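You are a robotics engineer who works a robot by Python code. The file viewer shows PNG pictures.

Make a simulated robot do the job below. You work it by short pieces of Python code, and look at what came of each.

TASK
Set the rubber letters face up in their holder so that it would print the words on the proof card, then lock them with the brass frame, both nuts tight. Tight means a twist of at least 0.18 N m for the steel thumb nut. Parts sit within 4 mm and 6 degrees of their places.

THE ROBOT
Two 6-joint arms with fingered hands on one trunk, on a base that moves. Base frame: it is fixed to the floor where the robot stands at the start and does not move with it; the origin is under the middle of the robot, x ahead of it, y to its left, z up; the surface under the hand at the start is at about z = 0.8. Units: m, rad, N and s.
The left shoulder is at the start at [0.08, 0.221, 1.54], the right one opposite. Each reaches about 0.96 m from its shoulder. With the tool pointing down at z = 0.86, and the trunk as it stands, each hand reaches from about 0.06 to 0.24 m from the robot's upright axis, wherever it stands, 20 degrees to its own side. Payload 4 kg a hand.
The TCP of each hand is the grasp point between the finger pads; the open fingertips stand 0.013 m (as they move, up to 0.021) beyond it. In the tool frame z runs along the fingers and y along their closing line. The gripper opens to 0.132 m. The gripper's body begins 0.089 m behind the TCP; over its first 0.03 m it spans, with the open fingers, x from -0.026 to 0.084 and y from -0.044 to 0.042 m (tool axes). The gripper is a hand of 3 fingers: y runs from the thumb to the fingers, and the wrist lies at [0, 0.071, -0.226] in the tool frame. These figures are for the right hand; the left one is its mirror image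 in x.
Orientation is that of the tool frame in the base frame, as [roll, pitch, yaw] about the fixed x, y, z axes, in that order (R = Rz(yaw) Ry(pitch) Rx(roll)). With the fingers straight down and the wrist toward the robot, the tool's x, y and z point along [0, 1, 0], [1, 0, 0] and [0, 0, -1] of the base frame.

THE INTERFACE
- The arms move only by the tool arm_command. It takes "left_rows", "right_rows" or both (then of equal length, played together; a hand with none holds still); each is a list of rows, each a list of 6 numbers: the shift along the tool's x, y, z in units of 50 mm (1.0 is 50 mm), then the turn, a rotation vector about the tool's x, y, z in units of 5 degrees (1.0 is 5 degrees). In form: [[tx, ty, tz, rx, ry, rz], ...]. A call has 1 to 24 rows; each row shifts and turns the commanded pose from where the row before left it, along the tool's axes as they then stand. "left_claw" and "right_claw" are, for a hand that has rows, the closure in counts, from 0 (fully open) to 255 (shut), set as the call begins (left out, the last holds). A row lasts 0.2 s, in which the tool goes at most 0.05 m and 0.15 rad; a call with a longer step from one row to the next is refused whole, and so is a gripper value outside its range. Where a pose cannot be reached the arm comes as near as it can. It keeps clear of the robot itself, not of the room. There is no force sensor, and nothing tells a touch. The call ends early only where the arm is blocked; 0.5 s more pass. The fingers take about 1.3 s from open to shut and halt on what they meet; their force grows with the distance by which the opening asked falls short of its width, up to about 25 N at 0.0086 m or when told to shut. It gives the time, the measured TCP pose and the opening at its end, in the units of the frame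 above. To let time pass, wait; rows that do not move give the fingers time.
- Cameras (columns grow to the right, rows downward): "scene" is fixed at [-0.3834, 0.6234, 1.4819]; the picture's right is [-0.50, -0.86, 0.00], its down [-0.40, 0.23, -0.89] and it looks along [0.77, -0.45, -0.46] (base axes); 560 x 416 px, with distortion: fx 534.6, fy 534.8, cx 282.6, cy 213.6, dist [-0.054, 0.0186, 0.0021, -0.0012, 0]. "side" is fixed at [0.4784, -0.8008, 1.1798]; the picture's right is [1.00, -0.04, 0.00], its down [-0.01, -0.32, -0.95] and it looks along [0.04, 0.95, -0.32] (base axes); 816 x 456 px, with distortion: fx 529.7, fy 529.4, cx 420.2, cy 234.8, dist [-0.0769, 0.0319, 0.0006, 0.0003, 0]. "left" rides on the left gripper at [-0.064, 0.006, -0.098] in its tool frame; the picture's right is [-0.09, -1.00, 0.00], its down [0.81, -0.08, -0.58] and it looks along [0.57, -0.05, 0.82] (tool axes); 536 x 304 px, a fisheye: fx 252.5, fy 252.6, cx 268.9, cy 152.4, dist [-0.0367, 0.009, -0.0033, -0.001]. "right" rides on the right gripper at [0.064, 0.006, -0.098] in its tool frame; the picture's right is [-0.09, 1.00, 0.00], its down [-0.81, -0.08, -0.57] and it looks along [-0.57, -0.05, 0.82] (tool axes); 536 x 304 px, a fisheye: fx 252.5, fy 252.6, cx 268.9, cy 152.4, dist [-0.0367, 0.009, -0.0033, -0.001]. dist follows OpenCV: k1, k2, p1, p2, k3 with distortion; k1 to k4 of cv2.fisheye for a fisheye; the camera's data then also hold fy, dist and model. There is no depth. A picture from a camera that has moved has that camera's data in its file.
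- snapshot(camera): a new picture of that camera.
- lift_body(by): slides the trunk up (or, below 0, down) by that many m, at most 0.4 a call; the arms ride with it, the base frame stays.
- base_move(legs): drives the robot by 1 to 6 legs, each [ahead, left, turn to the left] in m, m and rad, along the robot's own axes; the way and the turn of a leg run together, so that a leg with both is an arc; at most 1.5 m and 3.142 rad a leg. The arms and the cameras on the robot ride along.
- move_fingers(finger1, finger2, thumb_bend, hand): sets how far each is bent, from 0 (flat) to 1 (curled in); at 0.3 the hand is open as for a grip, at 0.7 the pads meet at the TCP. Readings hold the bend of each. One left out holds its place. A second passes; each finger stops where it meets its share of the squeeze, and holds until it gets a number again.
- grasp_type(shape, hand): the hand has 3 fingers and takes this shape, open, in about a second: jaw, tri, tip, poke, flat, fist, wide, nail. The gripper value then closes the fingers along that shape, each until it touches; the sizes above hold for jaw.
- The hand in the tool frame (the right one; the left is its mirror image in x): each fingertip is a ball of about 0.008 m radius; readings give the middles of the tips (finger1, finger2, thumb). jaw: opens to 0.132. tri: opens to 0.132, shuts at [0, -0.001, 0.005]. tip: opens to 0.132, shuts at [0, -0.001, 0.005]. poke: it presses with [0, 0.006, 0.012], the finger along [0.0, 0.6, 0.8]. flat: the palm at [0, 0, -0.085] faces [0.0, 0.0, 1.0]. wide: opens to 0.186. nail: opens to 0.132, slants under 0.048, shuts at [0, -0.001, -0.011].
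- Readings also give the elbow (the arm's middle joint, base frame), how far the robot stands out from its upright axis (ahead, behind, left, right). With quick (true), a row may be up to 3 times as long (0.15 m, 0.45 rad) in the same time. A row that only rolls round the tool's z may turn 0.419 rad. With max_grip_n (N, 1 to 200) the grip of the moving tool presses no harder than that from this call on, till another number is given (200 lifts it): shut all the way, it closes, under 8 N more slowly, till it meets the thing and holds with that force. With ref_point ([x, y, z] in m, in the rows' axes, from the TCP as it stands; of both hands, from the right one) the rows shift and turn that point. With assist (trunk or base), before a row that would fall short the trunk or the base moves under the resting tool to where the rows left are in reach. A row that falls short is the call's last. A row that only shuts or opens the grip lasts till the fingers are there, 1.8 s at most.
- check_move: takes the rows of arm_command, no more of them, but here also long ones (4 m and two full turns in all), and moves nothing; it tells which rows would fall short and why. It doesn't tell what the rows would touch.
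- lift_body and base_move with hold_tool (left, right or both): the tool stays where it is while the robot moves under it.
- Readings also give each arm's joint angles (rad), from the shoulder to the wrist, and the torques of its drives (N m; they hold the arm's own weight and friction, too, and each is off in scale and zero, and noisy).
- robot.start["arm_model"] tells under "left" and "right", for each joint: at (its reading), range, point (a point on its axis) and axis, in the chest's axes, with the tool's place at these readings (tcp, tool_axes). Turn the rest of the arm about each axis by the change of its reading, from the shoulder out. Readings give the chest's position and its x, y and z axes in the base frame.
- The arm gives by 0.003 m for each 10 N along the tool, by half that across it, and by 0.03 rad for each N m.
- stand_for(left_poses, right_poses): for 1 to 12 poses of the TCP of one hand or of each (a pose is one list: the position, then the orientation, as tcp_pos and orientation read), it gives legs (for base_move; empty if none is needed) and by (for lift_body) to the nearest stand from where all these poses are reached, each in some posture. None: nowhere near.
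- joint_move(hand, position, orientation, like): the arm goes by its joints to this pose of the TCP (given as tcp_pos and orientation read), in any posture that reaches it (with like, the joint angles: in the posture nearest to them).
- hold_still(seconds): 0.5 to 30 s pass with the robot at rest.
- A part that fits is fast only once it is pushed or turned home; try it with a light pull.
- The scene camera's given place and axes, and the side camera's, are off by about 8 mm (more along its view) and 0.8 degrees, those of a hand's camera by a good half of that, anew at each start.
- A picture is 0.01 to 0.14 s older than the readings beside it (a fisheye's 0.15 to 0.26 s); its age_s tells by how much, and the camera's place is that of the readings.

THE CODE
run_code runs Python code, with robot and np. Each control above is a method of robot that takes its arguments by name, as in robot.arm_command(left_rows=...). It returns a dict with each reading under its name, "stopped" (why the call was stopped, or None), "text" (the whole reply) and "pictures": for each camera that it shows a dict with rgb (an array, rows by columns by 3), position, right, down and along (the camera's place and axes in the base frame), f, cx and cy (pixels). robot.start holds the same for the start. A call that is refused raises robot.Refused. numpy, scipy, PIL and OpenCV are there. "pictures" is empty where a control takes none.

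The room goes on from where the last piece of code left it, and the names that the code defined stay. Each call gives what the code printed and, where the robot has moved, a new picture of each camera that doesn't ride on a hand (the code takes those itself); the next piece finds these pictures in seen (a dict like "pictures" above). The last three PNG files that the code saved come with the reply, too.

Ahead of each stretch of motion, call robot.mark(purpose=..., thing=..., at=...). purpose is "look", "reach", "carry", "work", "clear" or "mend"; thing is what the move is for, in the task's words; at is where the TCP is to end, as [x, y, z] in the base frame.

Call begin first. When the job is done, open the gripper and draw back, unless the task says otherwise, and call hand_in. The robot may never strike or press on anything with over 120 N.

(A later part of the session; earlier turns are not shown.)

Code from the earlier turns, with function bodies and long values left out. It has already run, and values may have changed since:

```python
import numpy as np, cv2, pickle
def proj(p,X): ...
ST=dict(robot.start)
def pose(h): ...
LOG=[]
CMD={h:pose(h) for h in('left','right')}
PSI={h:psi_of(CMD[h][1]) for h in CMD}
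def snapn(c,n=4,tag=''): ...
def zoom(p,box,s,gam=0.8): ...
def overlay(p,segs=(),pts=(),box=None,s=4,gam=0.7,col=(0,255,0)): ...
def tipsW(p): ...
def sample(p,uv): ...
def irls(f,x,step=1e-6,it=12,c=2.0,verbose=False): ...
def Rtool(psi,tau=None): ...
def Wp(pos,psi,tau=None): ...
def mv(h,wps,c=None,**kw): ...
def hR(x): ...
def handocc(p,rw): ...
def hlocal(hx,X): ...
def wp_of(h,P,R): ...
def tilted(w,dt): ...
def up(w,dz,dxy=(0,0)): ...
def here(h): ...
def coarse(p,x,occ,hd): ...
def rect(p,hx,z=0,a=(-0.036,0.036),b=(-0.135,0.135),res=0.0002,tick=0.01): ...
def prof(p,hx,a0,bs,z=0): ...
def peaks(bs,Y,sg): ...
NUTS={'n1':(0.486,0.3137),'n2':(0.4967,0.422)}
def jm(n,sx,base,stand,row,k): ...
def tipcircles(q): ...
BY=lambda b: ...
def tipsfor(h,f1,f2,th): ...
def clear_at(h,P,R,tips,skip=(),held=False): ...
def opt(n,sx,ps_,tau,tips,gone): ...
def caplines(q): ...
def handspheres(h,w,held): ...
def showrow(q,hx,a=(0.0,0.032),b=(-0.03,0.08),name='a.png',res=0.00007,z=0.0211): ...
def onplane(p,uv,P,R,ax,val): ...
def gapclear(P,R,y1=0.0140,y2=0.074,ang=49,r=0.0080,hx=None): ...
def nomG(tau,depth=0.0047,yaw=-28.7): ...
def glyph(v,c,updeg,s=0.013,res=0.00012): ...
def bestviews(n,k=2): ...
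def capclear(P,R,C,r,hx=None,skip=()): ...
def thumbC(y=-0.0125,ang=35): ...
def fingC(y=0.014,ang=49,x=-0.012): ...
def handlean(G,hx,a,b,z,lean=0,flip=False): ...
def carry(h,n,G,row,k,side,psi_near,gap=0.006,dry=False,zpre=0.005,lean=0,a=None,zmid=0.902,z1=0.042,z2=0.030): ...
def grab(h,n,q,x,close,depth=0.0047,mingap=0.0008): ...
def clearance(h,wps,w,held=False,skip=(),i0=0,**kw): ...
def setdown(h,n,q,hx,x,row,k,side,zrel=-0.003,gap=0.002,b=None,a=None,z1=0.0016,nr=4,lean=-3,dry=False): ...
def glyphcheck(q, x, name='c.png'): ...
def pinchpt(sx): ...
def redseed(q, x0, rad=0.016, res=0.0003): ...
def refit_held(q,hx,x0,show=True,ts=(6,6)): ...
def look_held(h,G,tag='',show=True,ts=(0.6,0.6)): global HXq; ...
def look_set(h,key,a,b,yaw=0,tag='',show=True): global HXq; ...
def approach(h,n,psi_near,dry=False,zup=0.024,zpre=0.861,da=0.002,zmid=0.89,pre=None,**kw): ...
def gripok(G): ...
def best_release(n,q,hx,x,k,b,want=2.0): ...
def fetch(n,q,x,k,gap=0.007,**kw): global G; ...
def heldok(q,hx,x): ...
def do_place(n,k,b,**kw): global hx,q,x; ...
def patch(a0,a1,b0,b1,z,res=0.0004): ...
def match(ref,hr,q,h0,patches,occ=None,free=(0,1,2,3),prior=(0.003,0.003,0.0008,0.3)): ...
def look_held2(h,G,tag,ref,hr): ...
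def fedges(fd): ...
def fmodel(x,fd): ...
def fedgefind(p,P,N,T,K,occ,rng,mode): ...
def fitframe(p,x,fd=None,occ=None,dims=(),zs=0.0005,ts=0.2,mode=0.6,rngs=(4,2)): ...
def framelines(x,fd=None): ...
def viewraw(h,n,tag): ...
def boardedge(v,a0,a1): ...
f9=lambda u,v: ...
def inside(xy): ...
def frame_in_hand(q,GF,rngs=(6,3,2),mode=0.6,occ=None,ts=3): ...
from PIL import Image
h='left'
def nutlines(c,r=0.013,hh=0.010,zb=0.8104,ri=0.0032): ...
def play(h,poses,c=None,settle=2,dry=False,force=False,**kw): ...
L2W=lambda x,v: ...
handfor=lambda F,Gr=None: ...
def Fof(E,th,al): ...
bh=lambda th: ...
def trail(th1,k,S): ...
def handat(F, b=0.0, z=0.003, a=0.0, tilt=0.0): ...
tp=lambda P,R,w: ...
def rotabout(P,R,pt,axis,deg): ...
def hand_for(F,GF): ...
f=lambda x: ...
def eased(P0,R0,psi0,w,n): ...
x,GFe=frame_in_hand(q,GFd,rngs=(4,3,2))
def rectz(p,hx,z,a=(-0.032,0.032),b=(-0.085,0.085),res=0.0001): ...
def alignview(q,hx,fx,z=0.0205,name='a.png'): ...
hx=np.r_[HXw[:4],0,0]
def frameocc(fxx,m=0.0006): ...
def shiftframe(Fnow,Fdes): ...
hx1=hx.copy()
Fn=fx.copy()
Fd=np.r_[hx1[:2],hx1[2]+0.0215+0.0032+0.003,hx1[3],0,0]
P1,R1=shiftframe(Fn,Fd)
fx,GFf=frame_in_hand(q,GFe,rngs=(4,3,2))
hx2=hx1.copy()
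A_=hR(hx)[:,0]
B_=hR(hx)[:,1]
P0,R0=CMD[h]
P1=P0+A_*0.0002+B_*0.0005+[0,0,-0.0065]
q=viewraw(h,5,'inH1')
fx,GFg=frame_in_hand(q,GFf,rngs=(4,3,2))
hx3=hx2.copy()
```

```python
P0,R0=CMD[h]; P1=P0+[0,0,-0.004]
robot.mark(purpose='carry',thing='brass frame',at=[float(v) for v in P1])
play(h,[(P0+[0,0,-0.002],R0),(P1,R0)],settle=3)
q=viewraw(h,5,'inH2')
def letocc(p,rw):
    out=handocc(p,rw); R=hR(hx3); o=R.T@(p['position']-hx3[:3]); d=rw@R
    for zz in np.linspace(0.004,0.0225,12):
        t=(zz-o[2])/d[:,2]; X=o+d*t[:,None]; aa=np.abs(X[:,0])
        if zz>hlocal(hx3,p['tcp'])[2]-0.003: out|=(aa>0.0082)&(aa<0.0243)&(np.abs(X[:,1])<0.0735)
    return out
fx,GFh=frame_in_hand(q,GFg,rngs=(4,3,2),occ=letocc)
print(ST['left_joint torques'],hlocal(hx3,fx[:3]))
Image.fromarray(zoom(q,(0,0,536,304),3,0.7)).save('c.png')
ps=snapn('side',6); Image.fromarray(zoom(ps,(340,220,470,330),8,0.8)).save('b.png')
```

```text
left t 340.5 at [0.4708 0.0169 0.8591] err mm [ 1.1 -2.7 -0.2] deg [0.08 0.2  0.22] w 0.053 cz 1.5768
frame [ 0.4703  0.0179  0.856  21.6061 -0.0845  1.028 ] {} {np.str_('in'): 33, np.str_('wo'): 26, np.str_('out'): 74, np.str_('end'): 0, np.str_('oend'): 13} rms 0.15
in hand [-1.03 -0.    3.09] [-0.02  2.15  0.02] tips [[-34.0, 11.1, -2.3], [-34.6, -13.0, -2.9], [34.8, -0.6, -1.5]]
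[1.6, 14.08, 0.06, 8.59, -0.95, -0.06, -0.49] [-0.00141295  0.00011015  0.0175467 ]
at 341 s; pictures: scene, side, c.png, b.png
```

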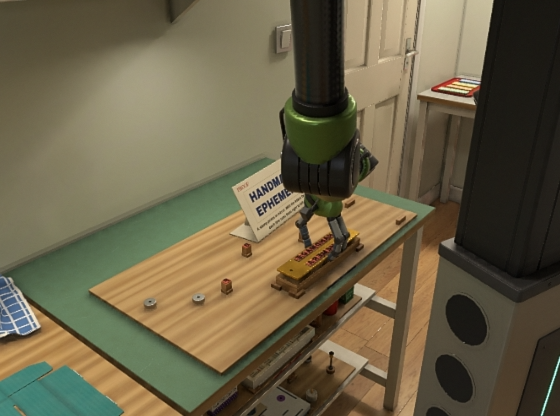

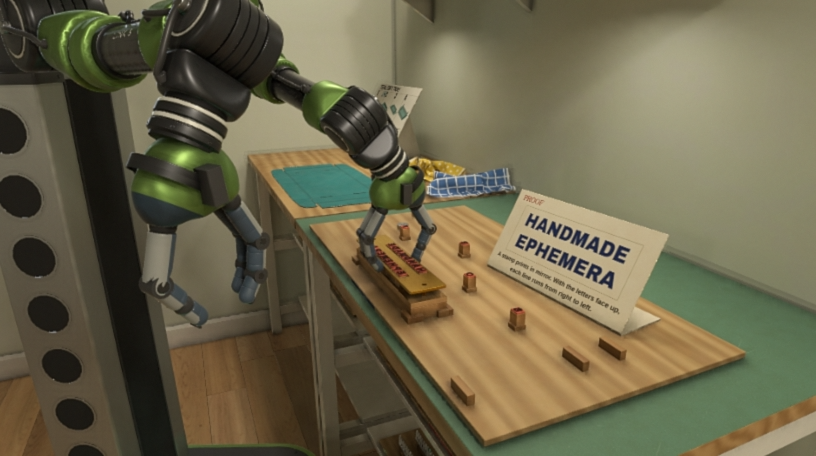

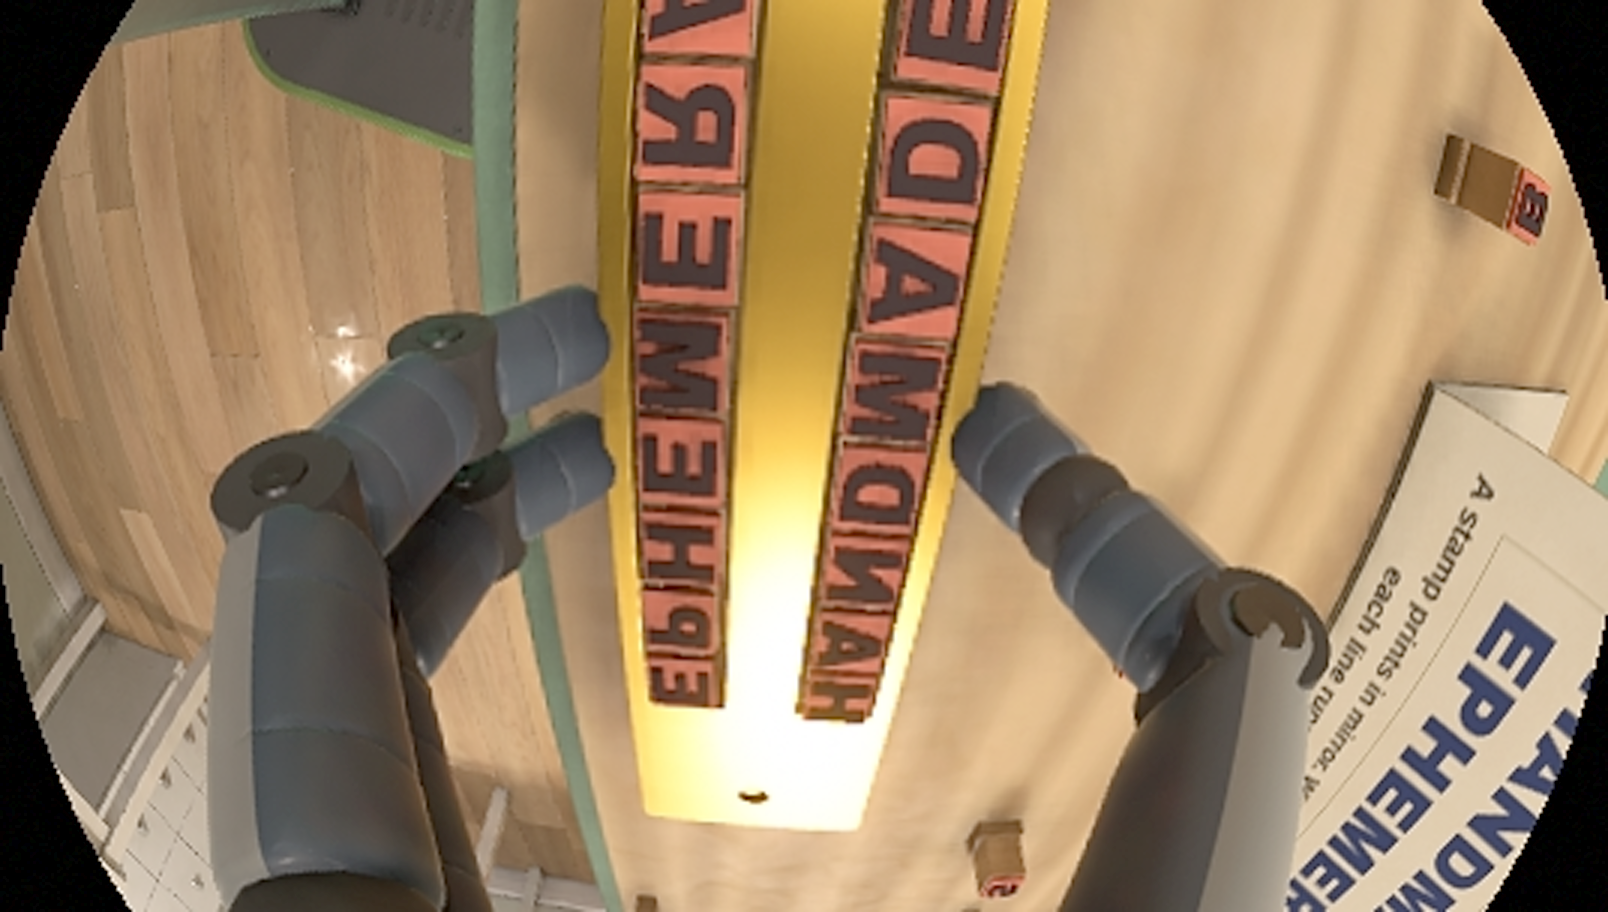

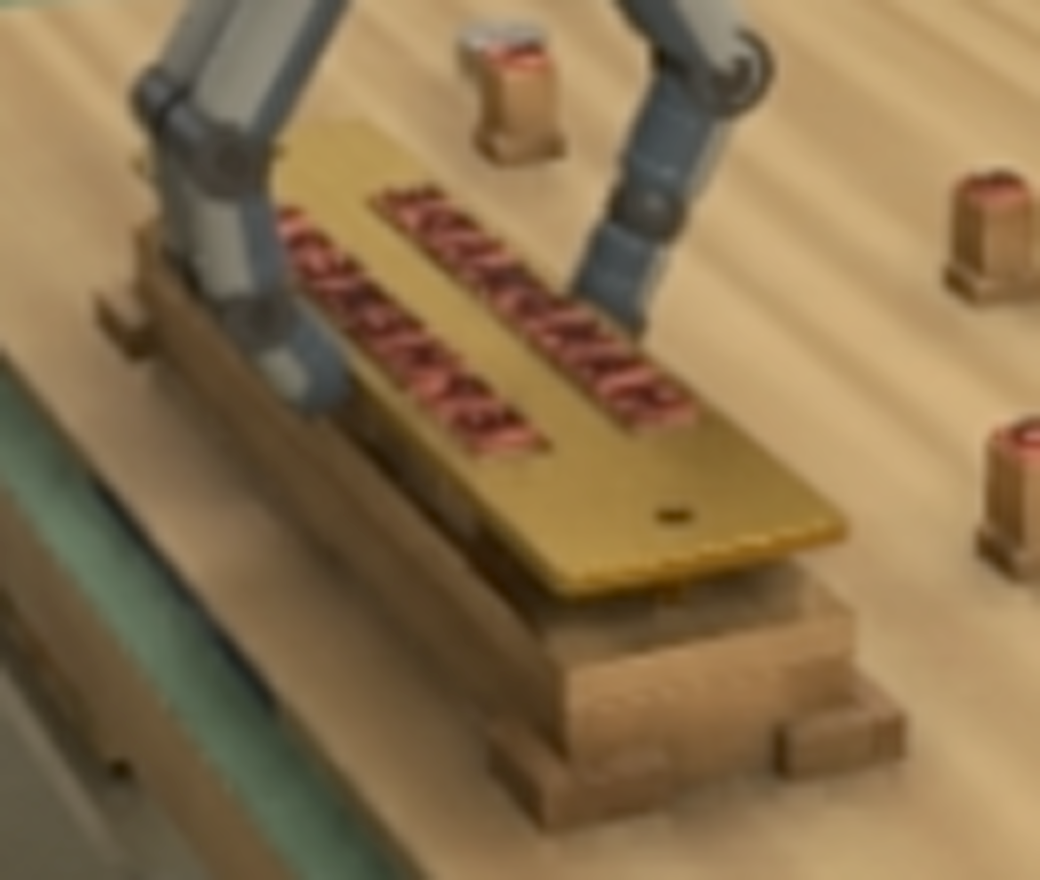

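```python
qprev=q
P0,R0=CMD[h]; P1=P0+[0,0,-0.006]
robot.mark(purpose='carry',thing='brass frame',at=[float(v) for v in P1])
play(h,[(P0+[0,0,-0.002],R0),(P0+[0,0,-0.004],R0),(P1,R0)],settle=3)
q=viewraw(h,5,'inH3')
fx,GFi=frame_in_hand(q,GFg,rngs=(4,3,2),occ=letocc)
print(ST['left_joint torques'],hlocal(hx3,fx[:3]))
Image.fromarray(np.hstack([zoom(p_,(190,0,360,304),4,0.9) for p_ in(qprev,q)])).save('c.png')
ps=snapn('side',6); Image.fromarray(zoom(ps,(340,220,470,330),8,0.8)).save('b.png')
ps=snapn('scene',6); Image.fromarray(zoom(ps,(260,200,380,305),8,0.8)).save('a.png')
```

```text
left t 341.8 at [0.4706 0.017  0.8521] err mm [ 0.9 -2.6 -1.2] deg [0.08 0.2  0.22] w 0.053 cz 1.5768
frame [ 0.47    0.0183  0.8497 21.6068  0.0375 -0.461 ] {} {np.str_('in'): 33, np.str_('wo'): 0, np.str_('out'): 42, np.str_('end'): 0, np.str_('oend'): 13} rms 0.10
in hand [-1.34  0.05  2.45] [ 1.47  2.03 -0.01] tips [[-34.0, 10.8, -2.1], [-34.6, -13.3, -2.6], [34.8, -0.9, -3.1]]
[1.75, 13.45, 0.34, 8.93, -0.75, -0.09, -0.43] [-0.00160654  0.00056268  0.01120323]
at 342 s; pictures: scene, side, c.png, b.png, a.png
```

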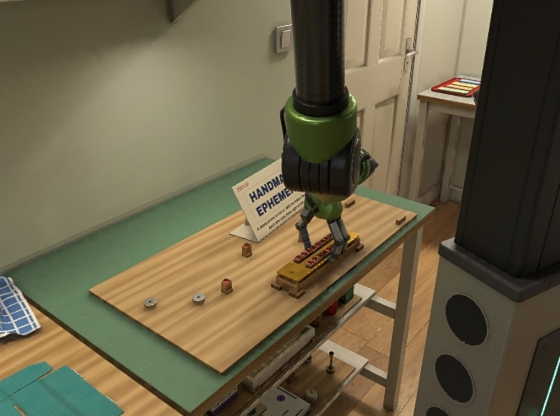

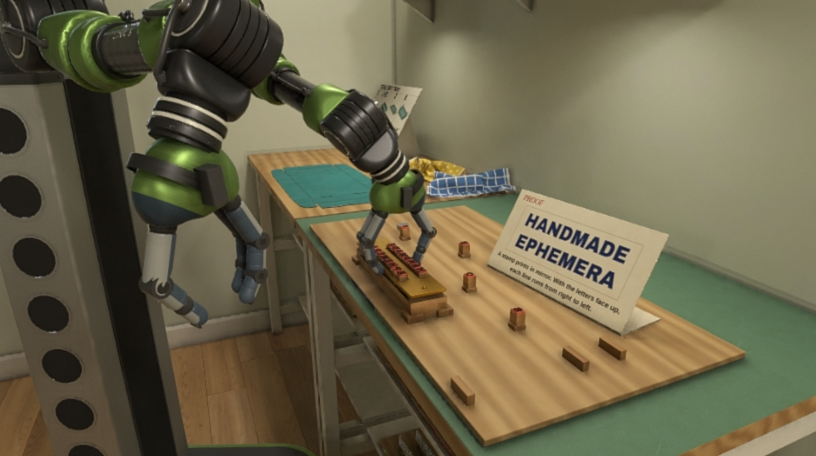

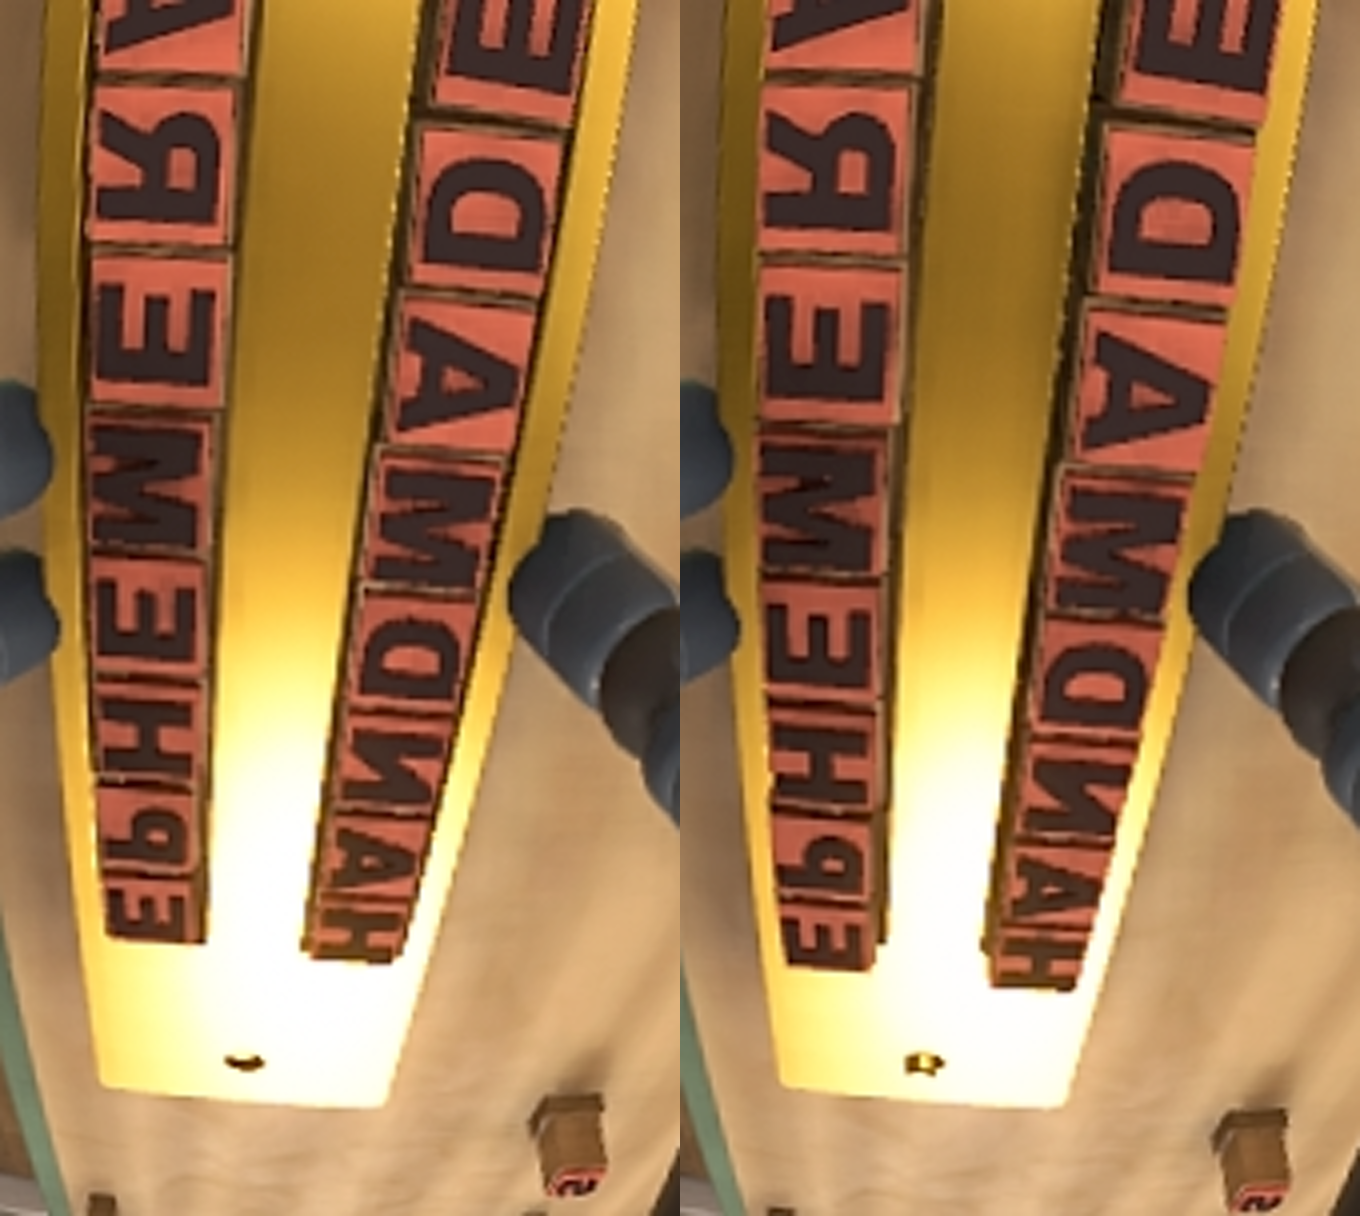

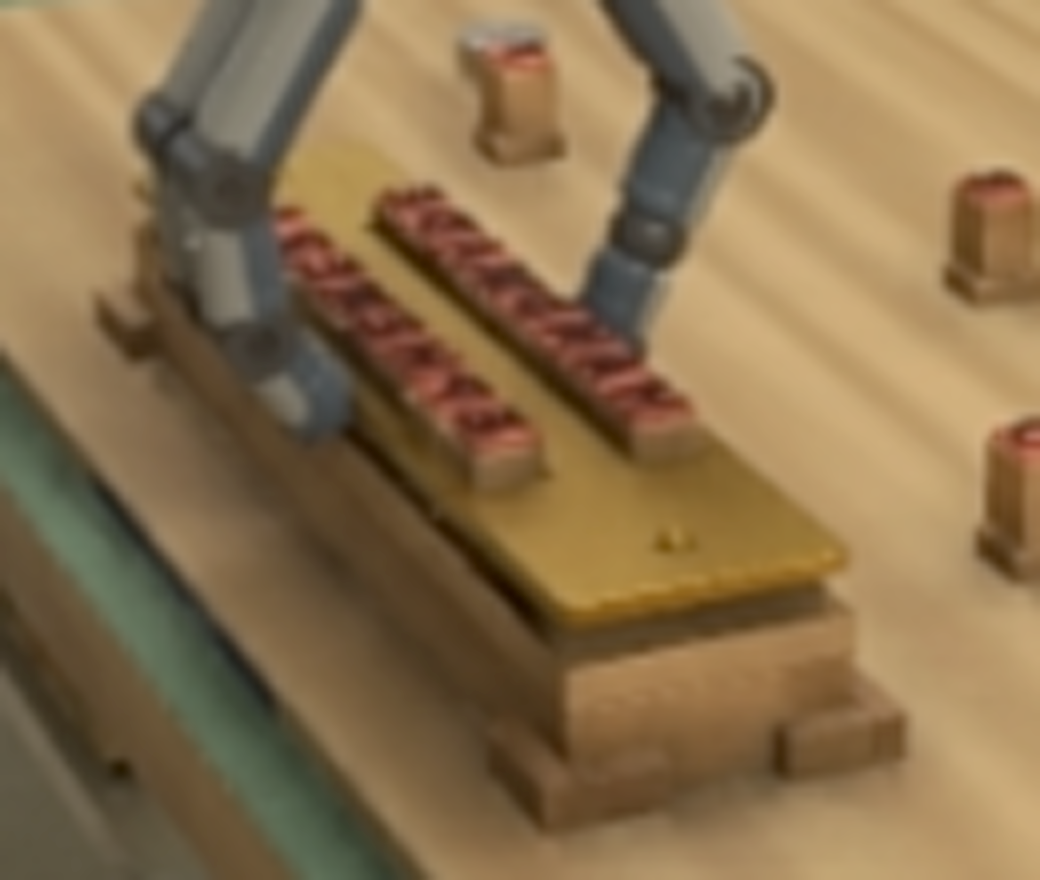

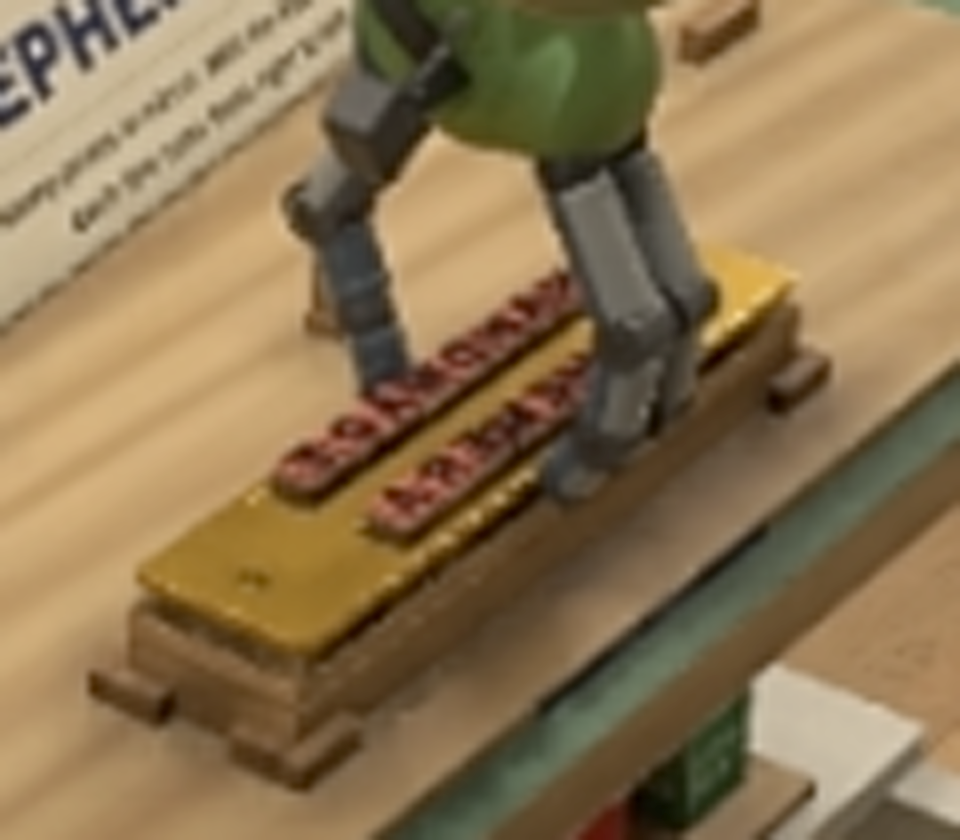

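```python
P0,R0=CMD[h]; P1=P0+[0,0,-0.0035]
robot.mark(purpose='carry',thing='brass frame',at=[float(v) for v in P1])
play(h,[(P0+[0,0,-0.002],R0),(P1,R0)],settle=1)
robot.mark(purpose='clear',thing='brass frame',at=[float(v) for v in P1])
play(h,[(P1,R0)],c=118,settle=2)
q=viewraw(h,5,'seated')
Image.fromarray(zoom(q,(0,0,536,304),3,0.7)).save('c.png')
ps=snapn('side',6); Image.fromarray(zoom(ps,(340,220,470,330),8,0.8)).save('b.png')
ps=snapn('scene',6); Image.fromarray(zoom(ps,(260,200,380,305),8,0.8)).save('a.png')
```

```text
left t 342.6 at [0.4724 0.0158 0.8497] err mm [ 2.7 -3.8 -0.1] deg [0.   0.23 0.33] w 0.053 cz 1.5768
left t 344.2 at [0.472  0.0158 0.8493] err mm [ 2.3 -3.8 -0.5] deg [-0.03  0.16  0.33] w 0.0702 cz 1.5768
at 344 s; pictures: scene, side, c.png, b.png, a.png
```

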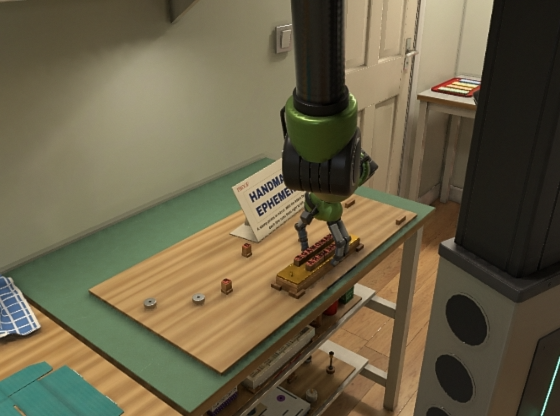

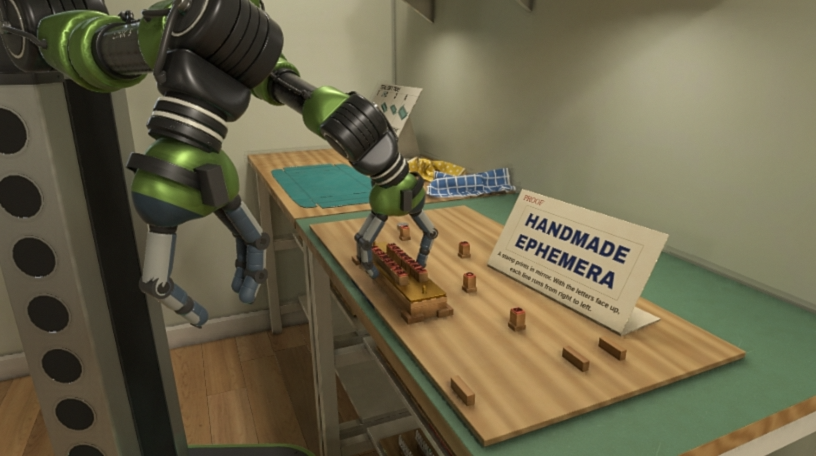

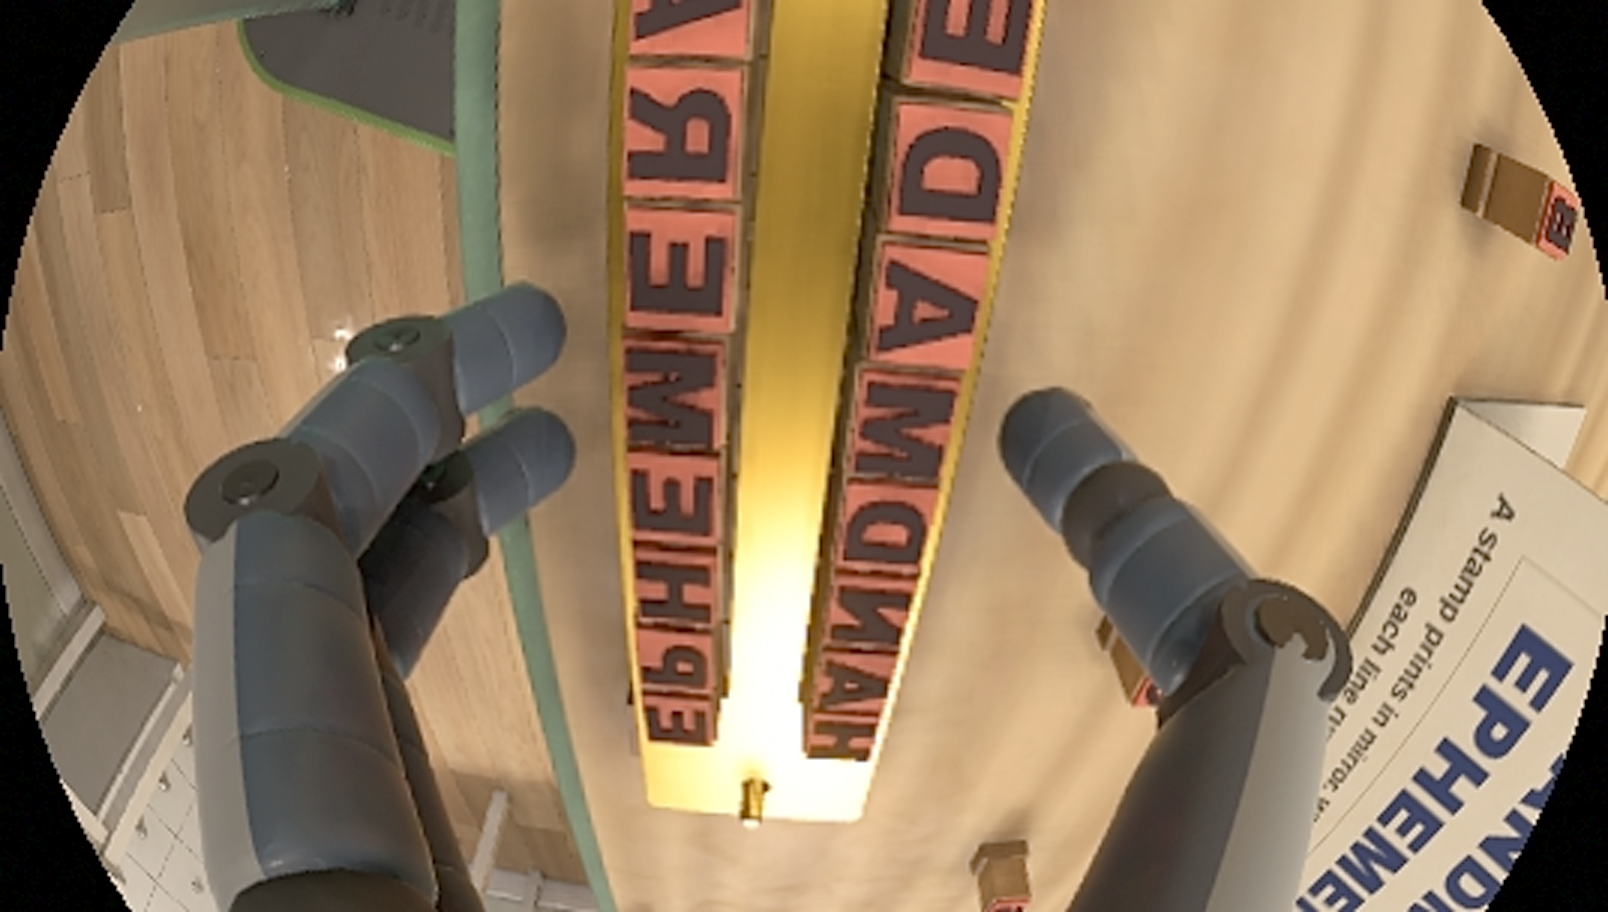

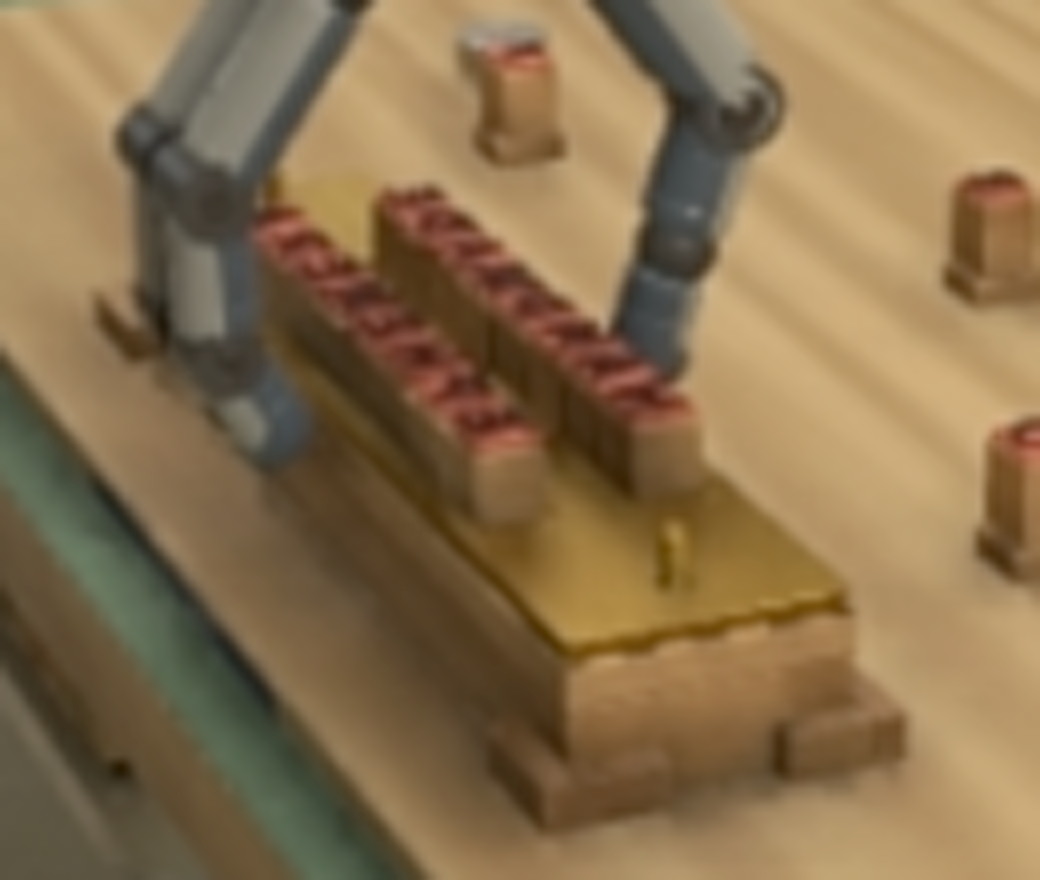

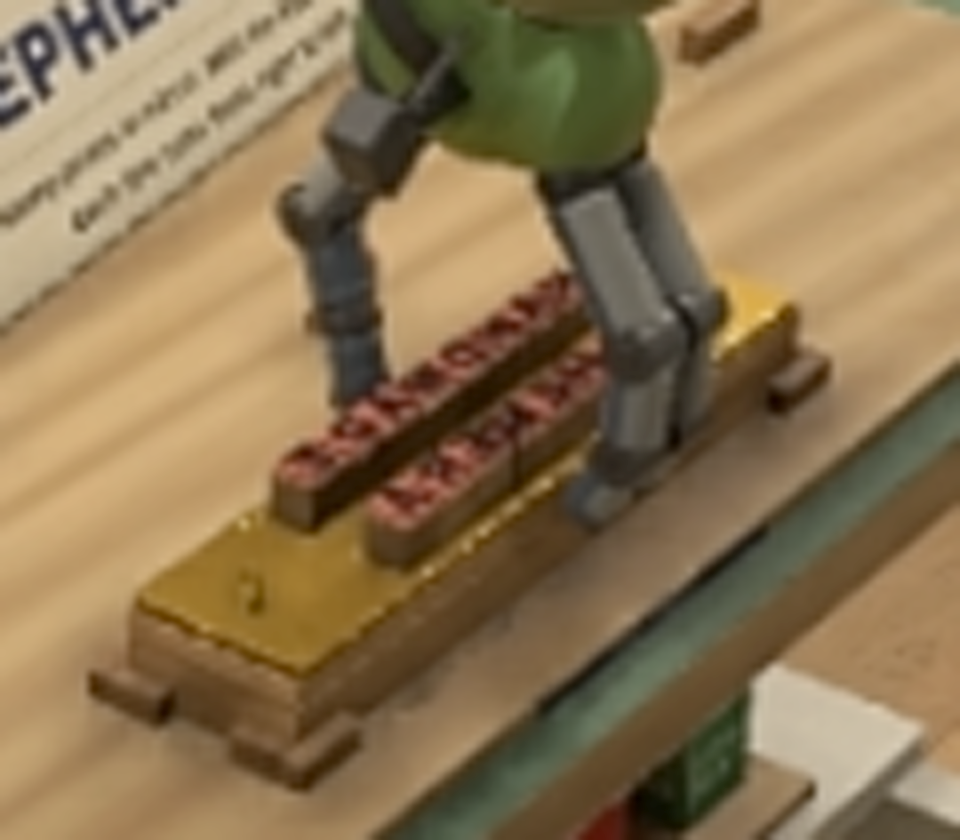

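```python
NUTS['n1']=(0.4855,0.3125); NUTS['n2']=(0.5185,0.4035)
OFFn=np.array([0.0015,-0.0015,0.0])
PSN=-135.; TN=0.8
def nutgrip(c,psi,z,tau=TN,yo=0.0025):
    R=Rtool(psi,tau); P=np.r_[c[0],c[1],z]-R[:,1]*yo; P[2]=z; return P-OFFn,R
Pp,Rp=nutgrip(NUTS['n1'],PSN,0.8248+0.022)
P0,R0=CMD[h]
wps=[up(here(h),0.030),Wp(np.r_[P0[:2]*0.75+Pp[:2]*0.25,0.885],-152,TN),Wp(np.r_[P0[:2]*0.12+Pp[:2]*0.88,0.872],-137,TN),Wp(Pp,PSN,TN)]
print(clearance(h,wps,0.07,i0=3)); print(mv(h,wps,dry=True))
robot.mark(purpose='reach',thing='steel thumb nut',at=[float(v) for v in Pp])
mv(h,wps,settle=3)
q=viewraw(h,5,'preN1')
Image.fromarray(overlay(q,nutlines(NUTS['n1'],0.0127,0.012,0.8106),s=3)).save('a.png')
uv=proj(q,np.r_[NUTS['n1'],0.8226]); b=(int(uv[0])-45,int(uv[1])-45,int(uv[0])+45,int(uv[1])+40); print(b)
Image.fromarray(zoom(q,b,11,0.9)).save('b.png')
```

```text
[((0, 3), 10.0, 3), ((1, 6), 10.1, 12), ((0, 4), 10.1, 3), ((1, 7), 10.3, 13)]
left rows 10 least margin 0.806 joint 5 row 1 jump 0.11 end [-0.03 -0.14  0.    1.44 -0.63 -0.89 -2.03] min q4 1.25
every row is in reach
left t 346.9 at [0.4887 0.3139 0.846 ] err mm [ 2.9 -1.9 -0.8] deg [ 0.14 -0.06  0.02] w 0.0702 cz 1.578
(212, 72, 302, 157)
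at 347 s; pictures: scene, side, a.png, b.png
```

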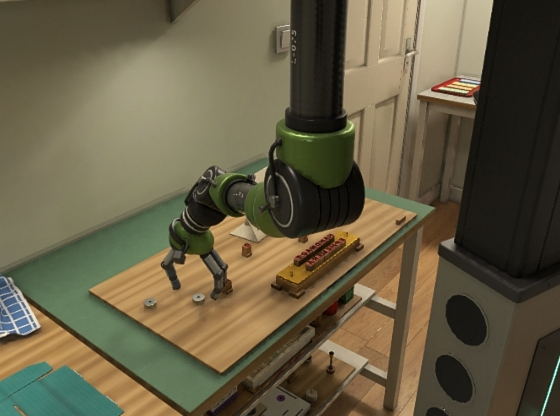

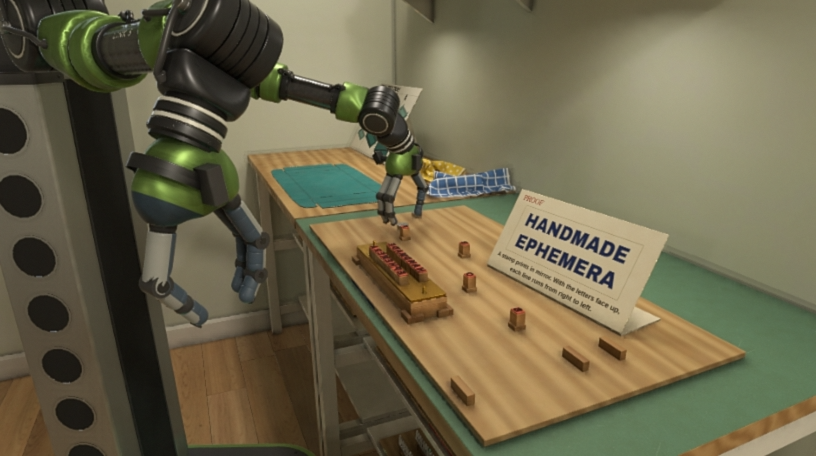

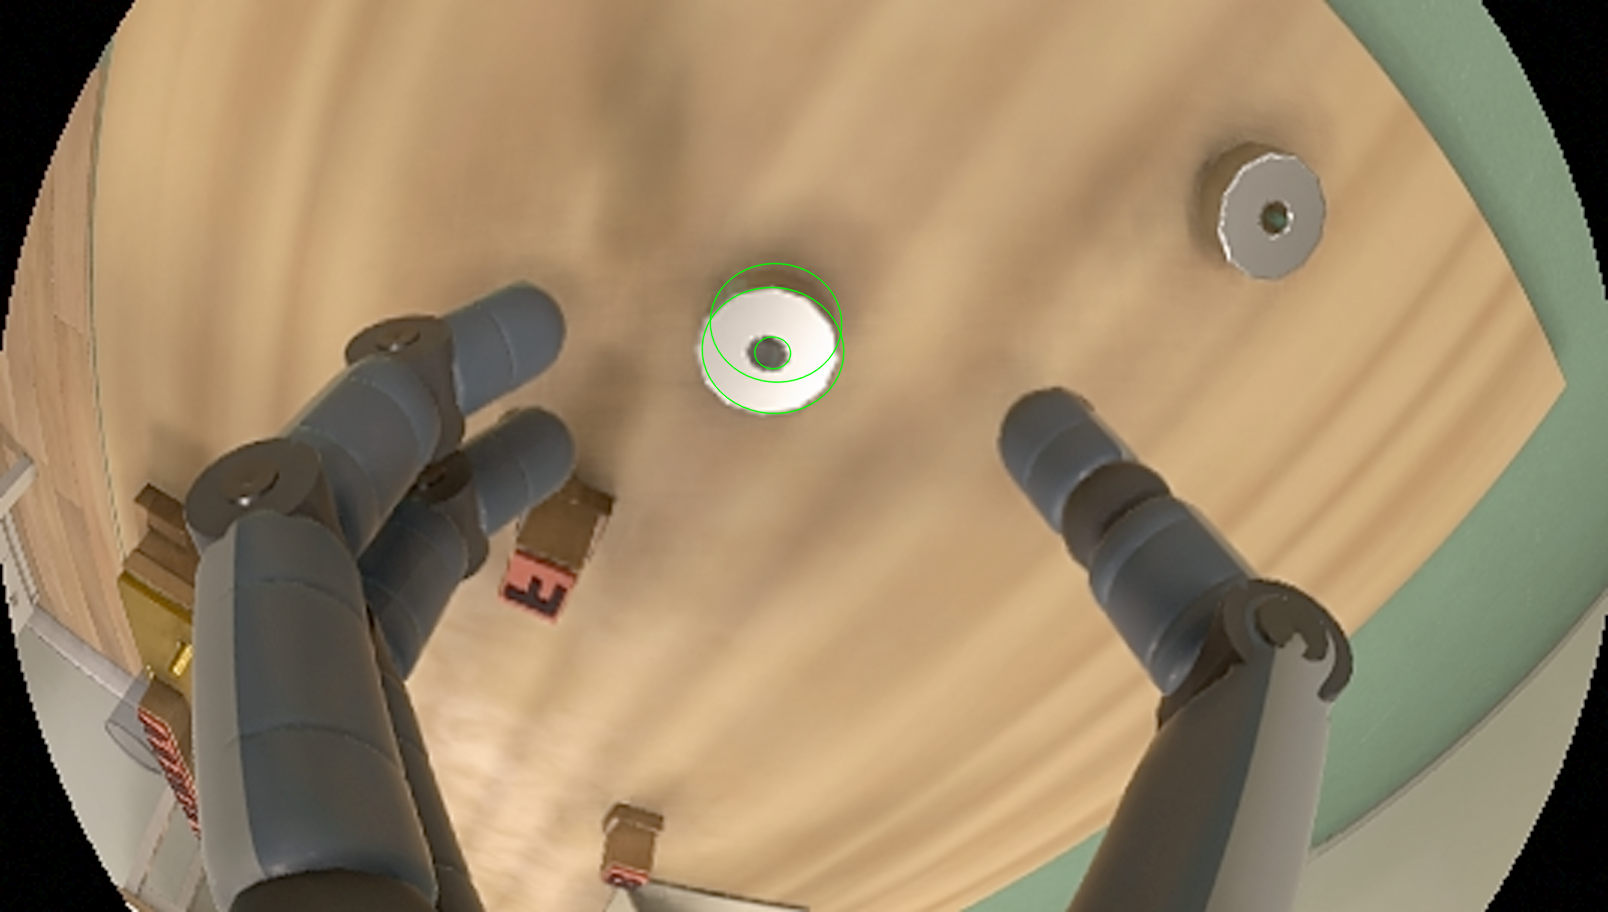

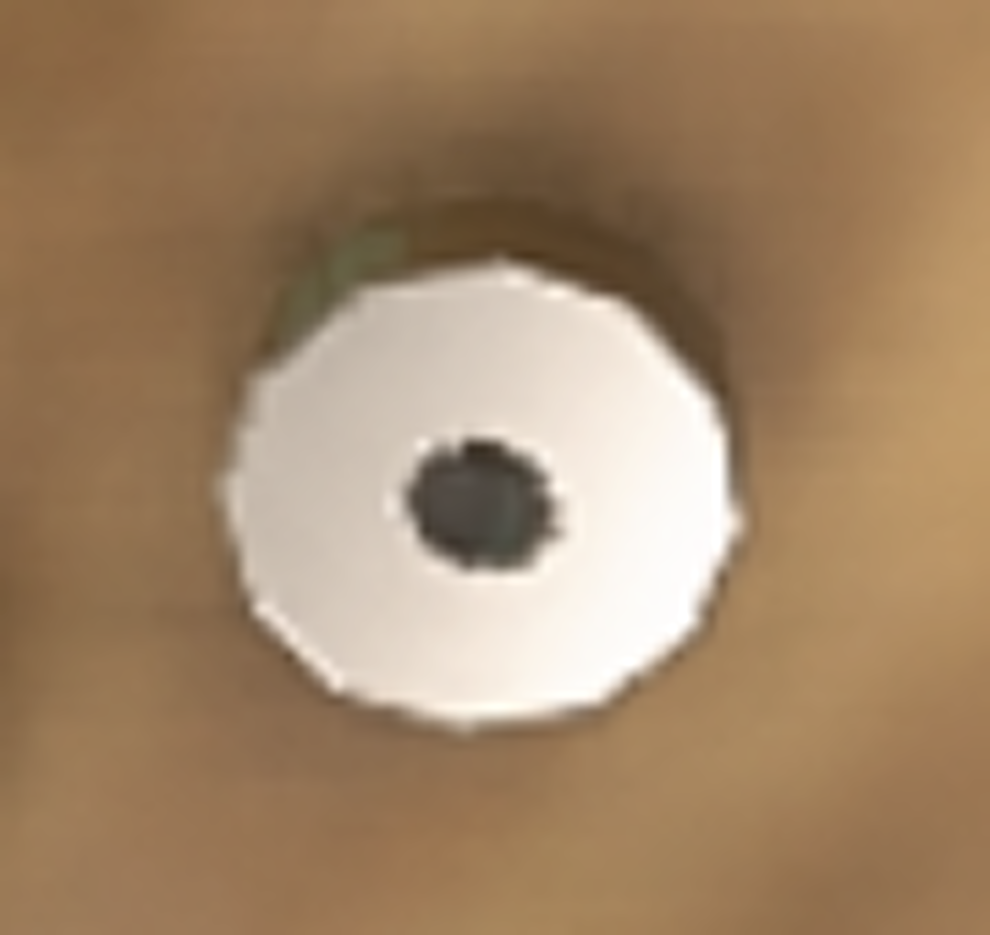

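```python
ND={'R':0.0129,'r':0.0036}
def nutmodel(y,nd,Rn=np.eye(3)):
    P=[];N=[];K=[]
    for k in range(12):
        a0=np.radians(y[3]+30*k); a1=a0+np.radians(30); v0=nd['R']*np.array([np.cos(a0),np.sin(a0),0]); v1=nd['R']*np.array([np.cos(a1),np.sin(a1),0]); am=(a0+a1)/2
        for u in(0.12,0.3,0.5,0.7,0.88): P.append(v0+(v1-v0)*u); N.append([np.cos(am),np.sin(am),0]); K.append(0)
    for t in np.radians(np.arange(0,360,15)): P.append(nd['r']*np.array([np.cos(t),np.sin(t),0])); N.append([-np.cos(t),-np.sin(t),0]); K.append(1)
    return np.array(P)@Rn.T+y[:3],np.array(N)@Rn.T,np.array(K)
def fitnut(p,y,zs=0.0005,rngs=(4,2,2),occ=None,dims=False,Rn=np.eye(3),sign=0,quiet=False,usehole=True):
    nd=dict(ND); y=np.array(y,float); y0=y.copy(); best=None
    for ph in(0,10,20):
        y=y0.copy(); y[3]+=ph; v=np.r_[y,nd['R'],nd['r']]
        mk=lambda v:nutmodel(v[:4],{'R':v[4],'r':v[5]},Rn)
        for rng in rngs:
            P,N,K=mk(v); U=proj(p,P); n=proj(p,P+N*1e-4)-U; T=np.cross(N,Rn[:,2]); t=proj(p,P+T*1e-4)-U; t/=np.linalg.norm(t,axis=1)[:,None]; n-=t*(n*t).sum(1)[:,None]; n/=np.linalg.norm(n,axis=1)[:,None]
            s=np.arange(-rng,rng+.01,0.2); uv=U[:,None]+n[:,None]*s[None,:,None]
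            g=(sample(p,(uv-0.5*n[:,None]).reshape(-1,2))-sample(p,(uv+0.5*n[:,None]).reshape(-1,2))).reshape(len(P),len(s),3)
            G=g[...,2] if sign>=0 else np.linalg.norm(g,axis=2)
            G=G*np.exp(-0.5*(s/(rng*1.2))**2); j=G.argmax(1); ok=(G.max(1)>6)&(j>0)&(j<len(s)-1)
            if occ is not None: ok&=~occ(p,P)
            if not usehole: ok&=K==0
            Uo=U+n*s[j][:,None]
            f=lambda v:np.r_[(((proj(p,mk(v)[0])-Uo)*n).sum(1))[ok]/0.25,np.repeat(np.r_[(v[2]-y0[2])/zs,(v[4]-ND['R'])/(0.002 if dims else 2e-5),(v[5]-ND['r'])/(0.002 if dims else 3e-4)]/3,36)]
            v,r,C=irls(f,v,[1e-6]*3+[1e-2]+[1e-6]*2,it=6,c=1.0)
        sc=np.mean(np.minimum(r[:ok.sum()]**2,4))+4*(1-ok.mean())
        if best is None or sc<best[0]: best=(sc,v,ok.sum(),np.sqrt(np.median(r[:ok.sum()]**2))*0.25)
    v=best[1]; v[3]%=30
    if not quiet: print('nut',v[:3].round(4),'phi %.1f R %.2f r %.2f'%(v[3],v[4]*1000,v[5]*1000),'n',best[2],'rms %.2f'%best[3])
    return v[:4]
def nutpoly(y,Rn=np.eye(3)):
    a=np.radians(y[3]+30*np.arange(13)); t=np.linspace(0,2*np.pi,25)
    return [ND['R']*np.c_[np.cos(a),np.sin(a),0*a]@Rn.T+y[:3],ND['r']*np.c_[np.cos(t),np.sin(t),0*t]@Rn.T+y[:3]]
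ny=fitnut(q,[0.4852,0.3122,0.8222,0],dims=True)
ny2=fitnut(q,[0.5185,0.4035,0.8222,0],dims=True,rngs=(6,3,2))
def nutzoom(q,y,name='a.png',Rn=np.eye(3),extra=(),w=45,s=8):
    uv=proj(q,y[:3]); b=(int(uv[0])-w,int(uv[1])-w,int(uv[0])+w,int(uv[1])+w); im=overlay(q,nutpoly(y,Rn)+list(extra),box=b,s=s,gam=0.9)
    if name: Image.fromarray(im).save(name)
    return im
nutzoom(q,ny); nutzoom(q,ny2,'b.png');
```

```text
nut [0.4851 0.3114 0.8222] phi 15.7 R 12.70 r 3.61 n 84 rms 0.22
nut [0.52   0.4049 0.8222] phi 9.8 R 12.69 r 3.34 n 83 rms 0.21
at 347 s; pictures: a.png, b.png
```

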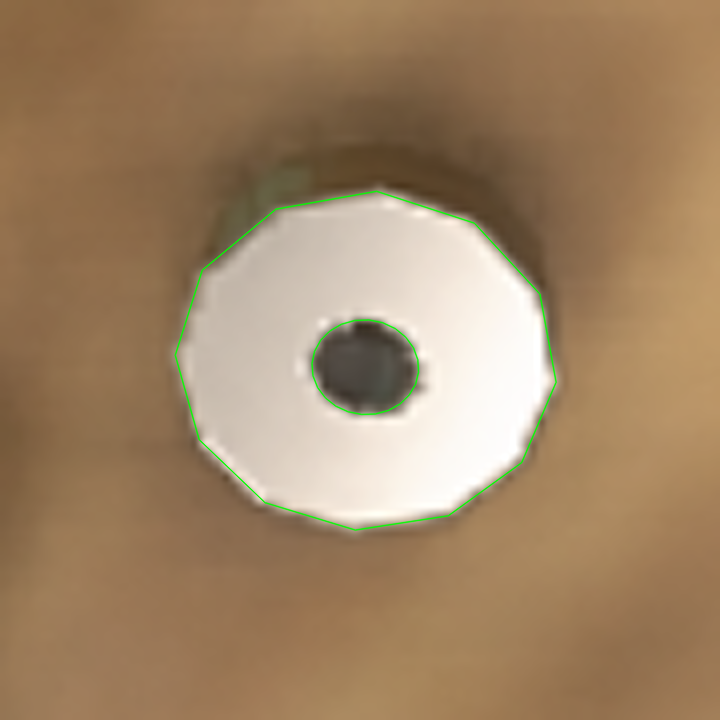

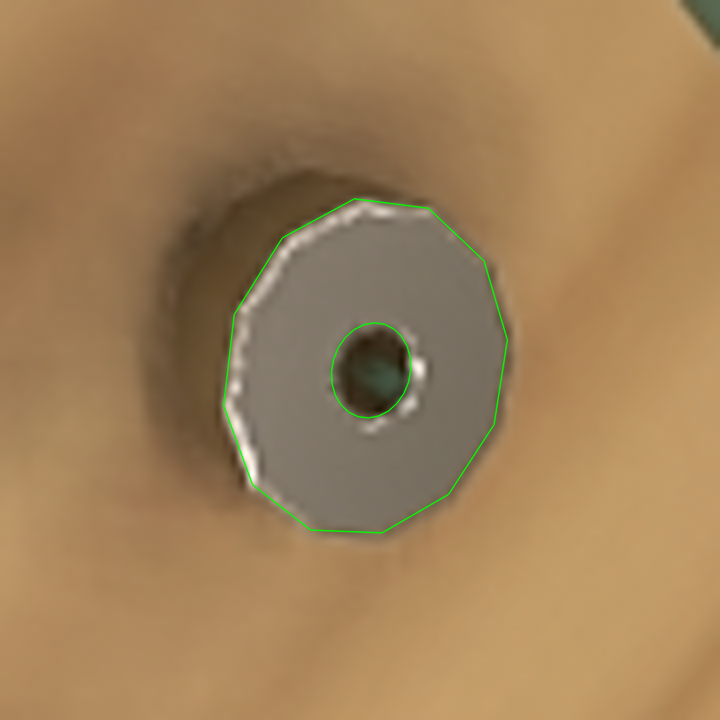

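```python
ND={'R':0.0127,'r':0.0035}
NUTS['n2']=(0.5193,0.4043)
Pm,Rm=pose(h); P0,R0=CMD[h]
Pt=np.r_[ny[:2],0]-R0[:,1]*0.0025; Pt[2]=0.8222+0.0025
P1=P0+(Pt-Pm); print(P1-P0)
robot.mark(purpose='reach',thing='steel thumb nut',at=[float(v) for v in P1])
play(h,eased(P0,R0,PSI[h],[wp_of(h,P1,R0)],4),c=190,settle=3,max_grip_n=10)
q=viewraw(h,4,'atN1')
def nocc(p,P):
    rw=P-p['position']; rw/=np.linalg.norm(rw,axis=1)[:,None]; out=np.zeros(len(P),bool)
    for i,c in enumerate(tipsW(p)):
        d=c-p['position']; out|=np.linalg.norm(np.cross(rw,d),axis=1)<(0.0085 if i<2 else 0.0095)
    return out
y=fitnut(q,ny,zs=0.002,rngs=(8,4,2),occ=nocc); print(((y[:3]-q['tcp'])@q['R']*1000).round(2),ST['left_fingertips'],ST['left_joint torques'])
nutzoom(q,y,w=70,s=6);
```

```text
[-0.00181064 -0.00068825 -0.0213    ]
left t 348.9 at [0.486  0.3131 0.825 ] err mm [ 2.  -2.  -0.5] deg [ 0.22 -0.14  0.02] w 0.0325 cz 1.5781
nut [0.4828 0.3101 0.8221] phi 16.9 R 12.70 r 3.40 n 84 rms 0.23
[-0.15  4.32  2.9 ] [[-0.0121, 0.0246, 0.0063], [0.0115, 0.0238, 0.0053], [-0.0002, -0.025, 0.004]] [1.06, 7.12, -0.03, 7.99, -0.59, -0.04, -0.47]
at 349 s; pictures: scene, side, a.png
```

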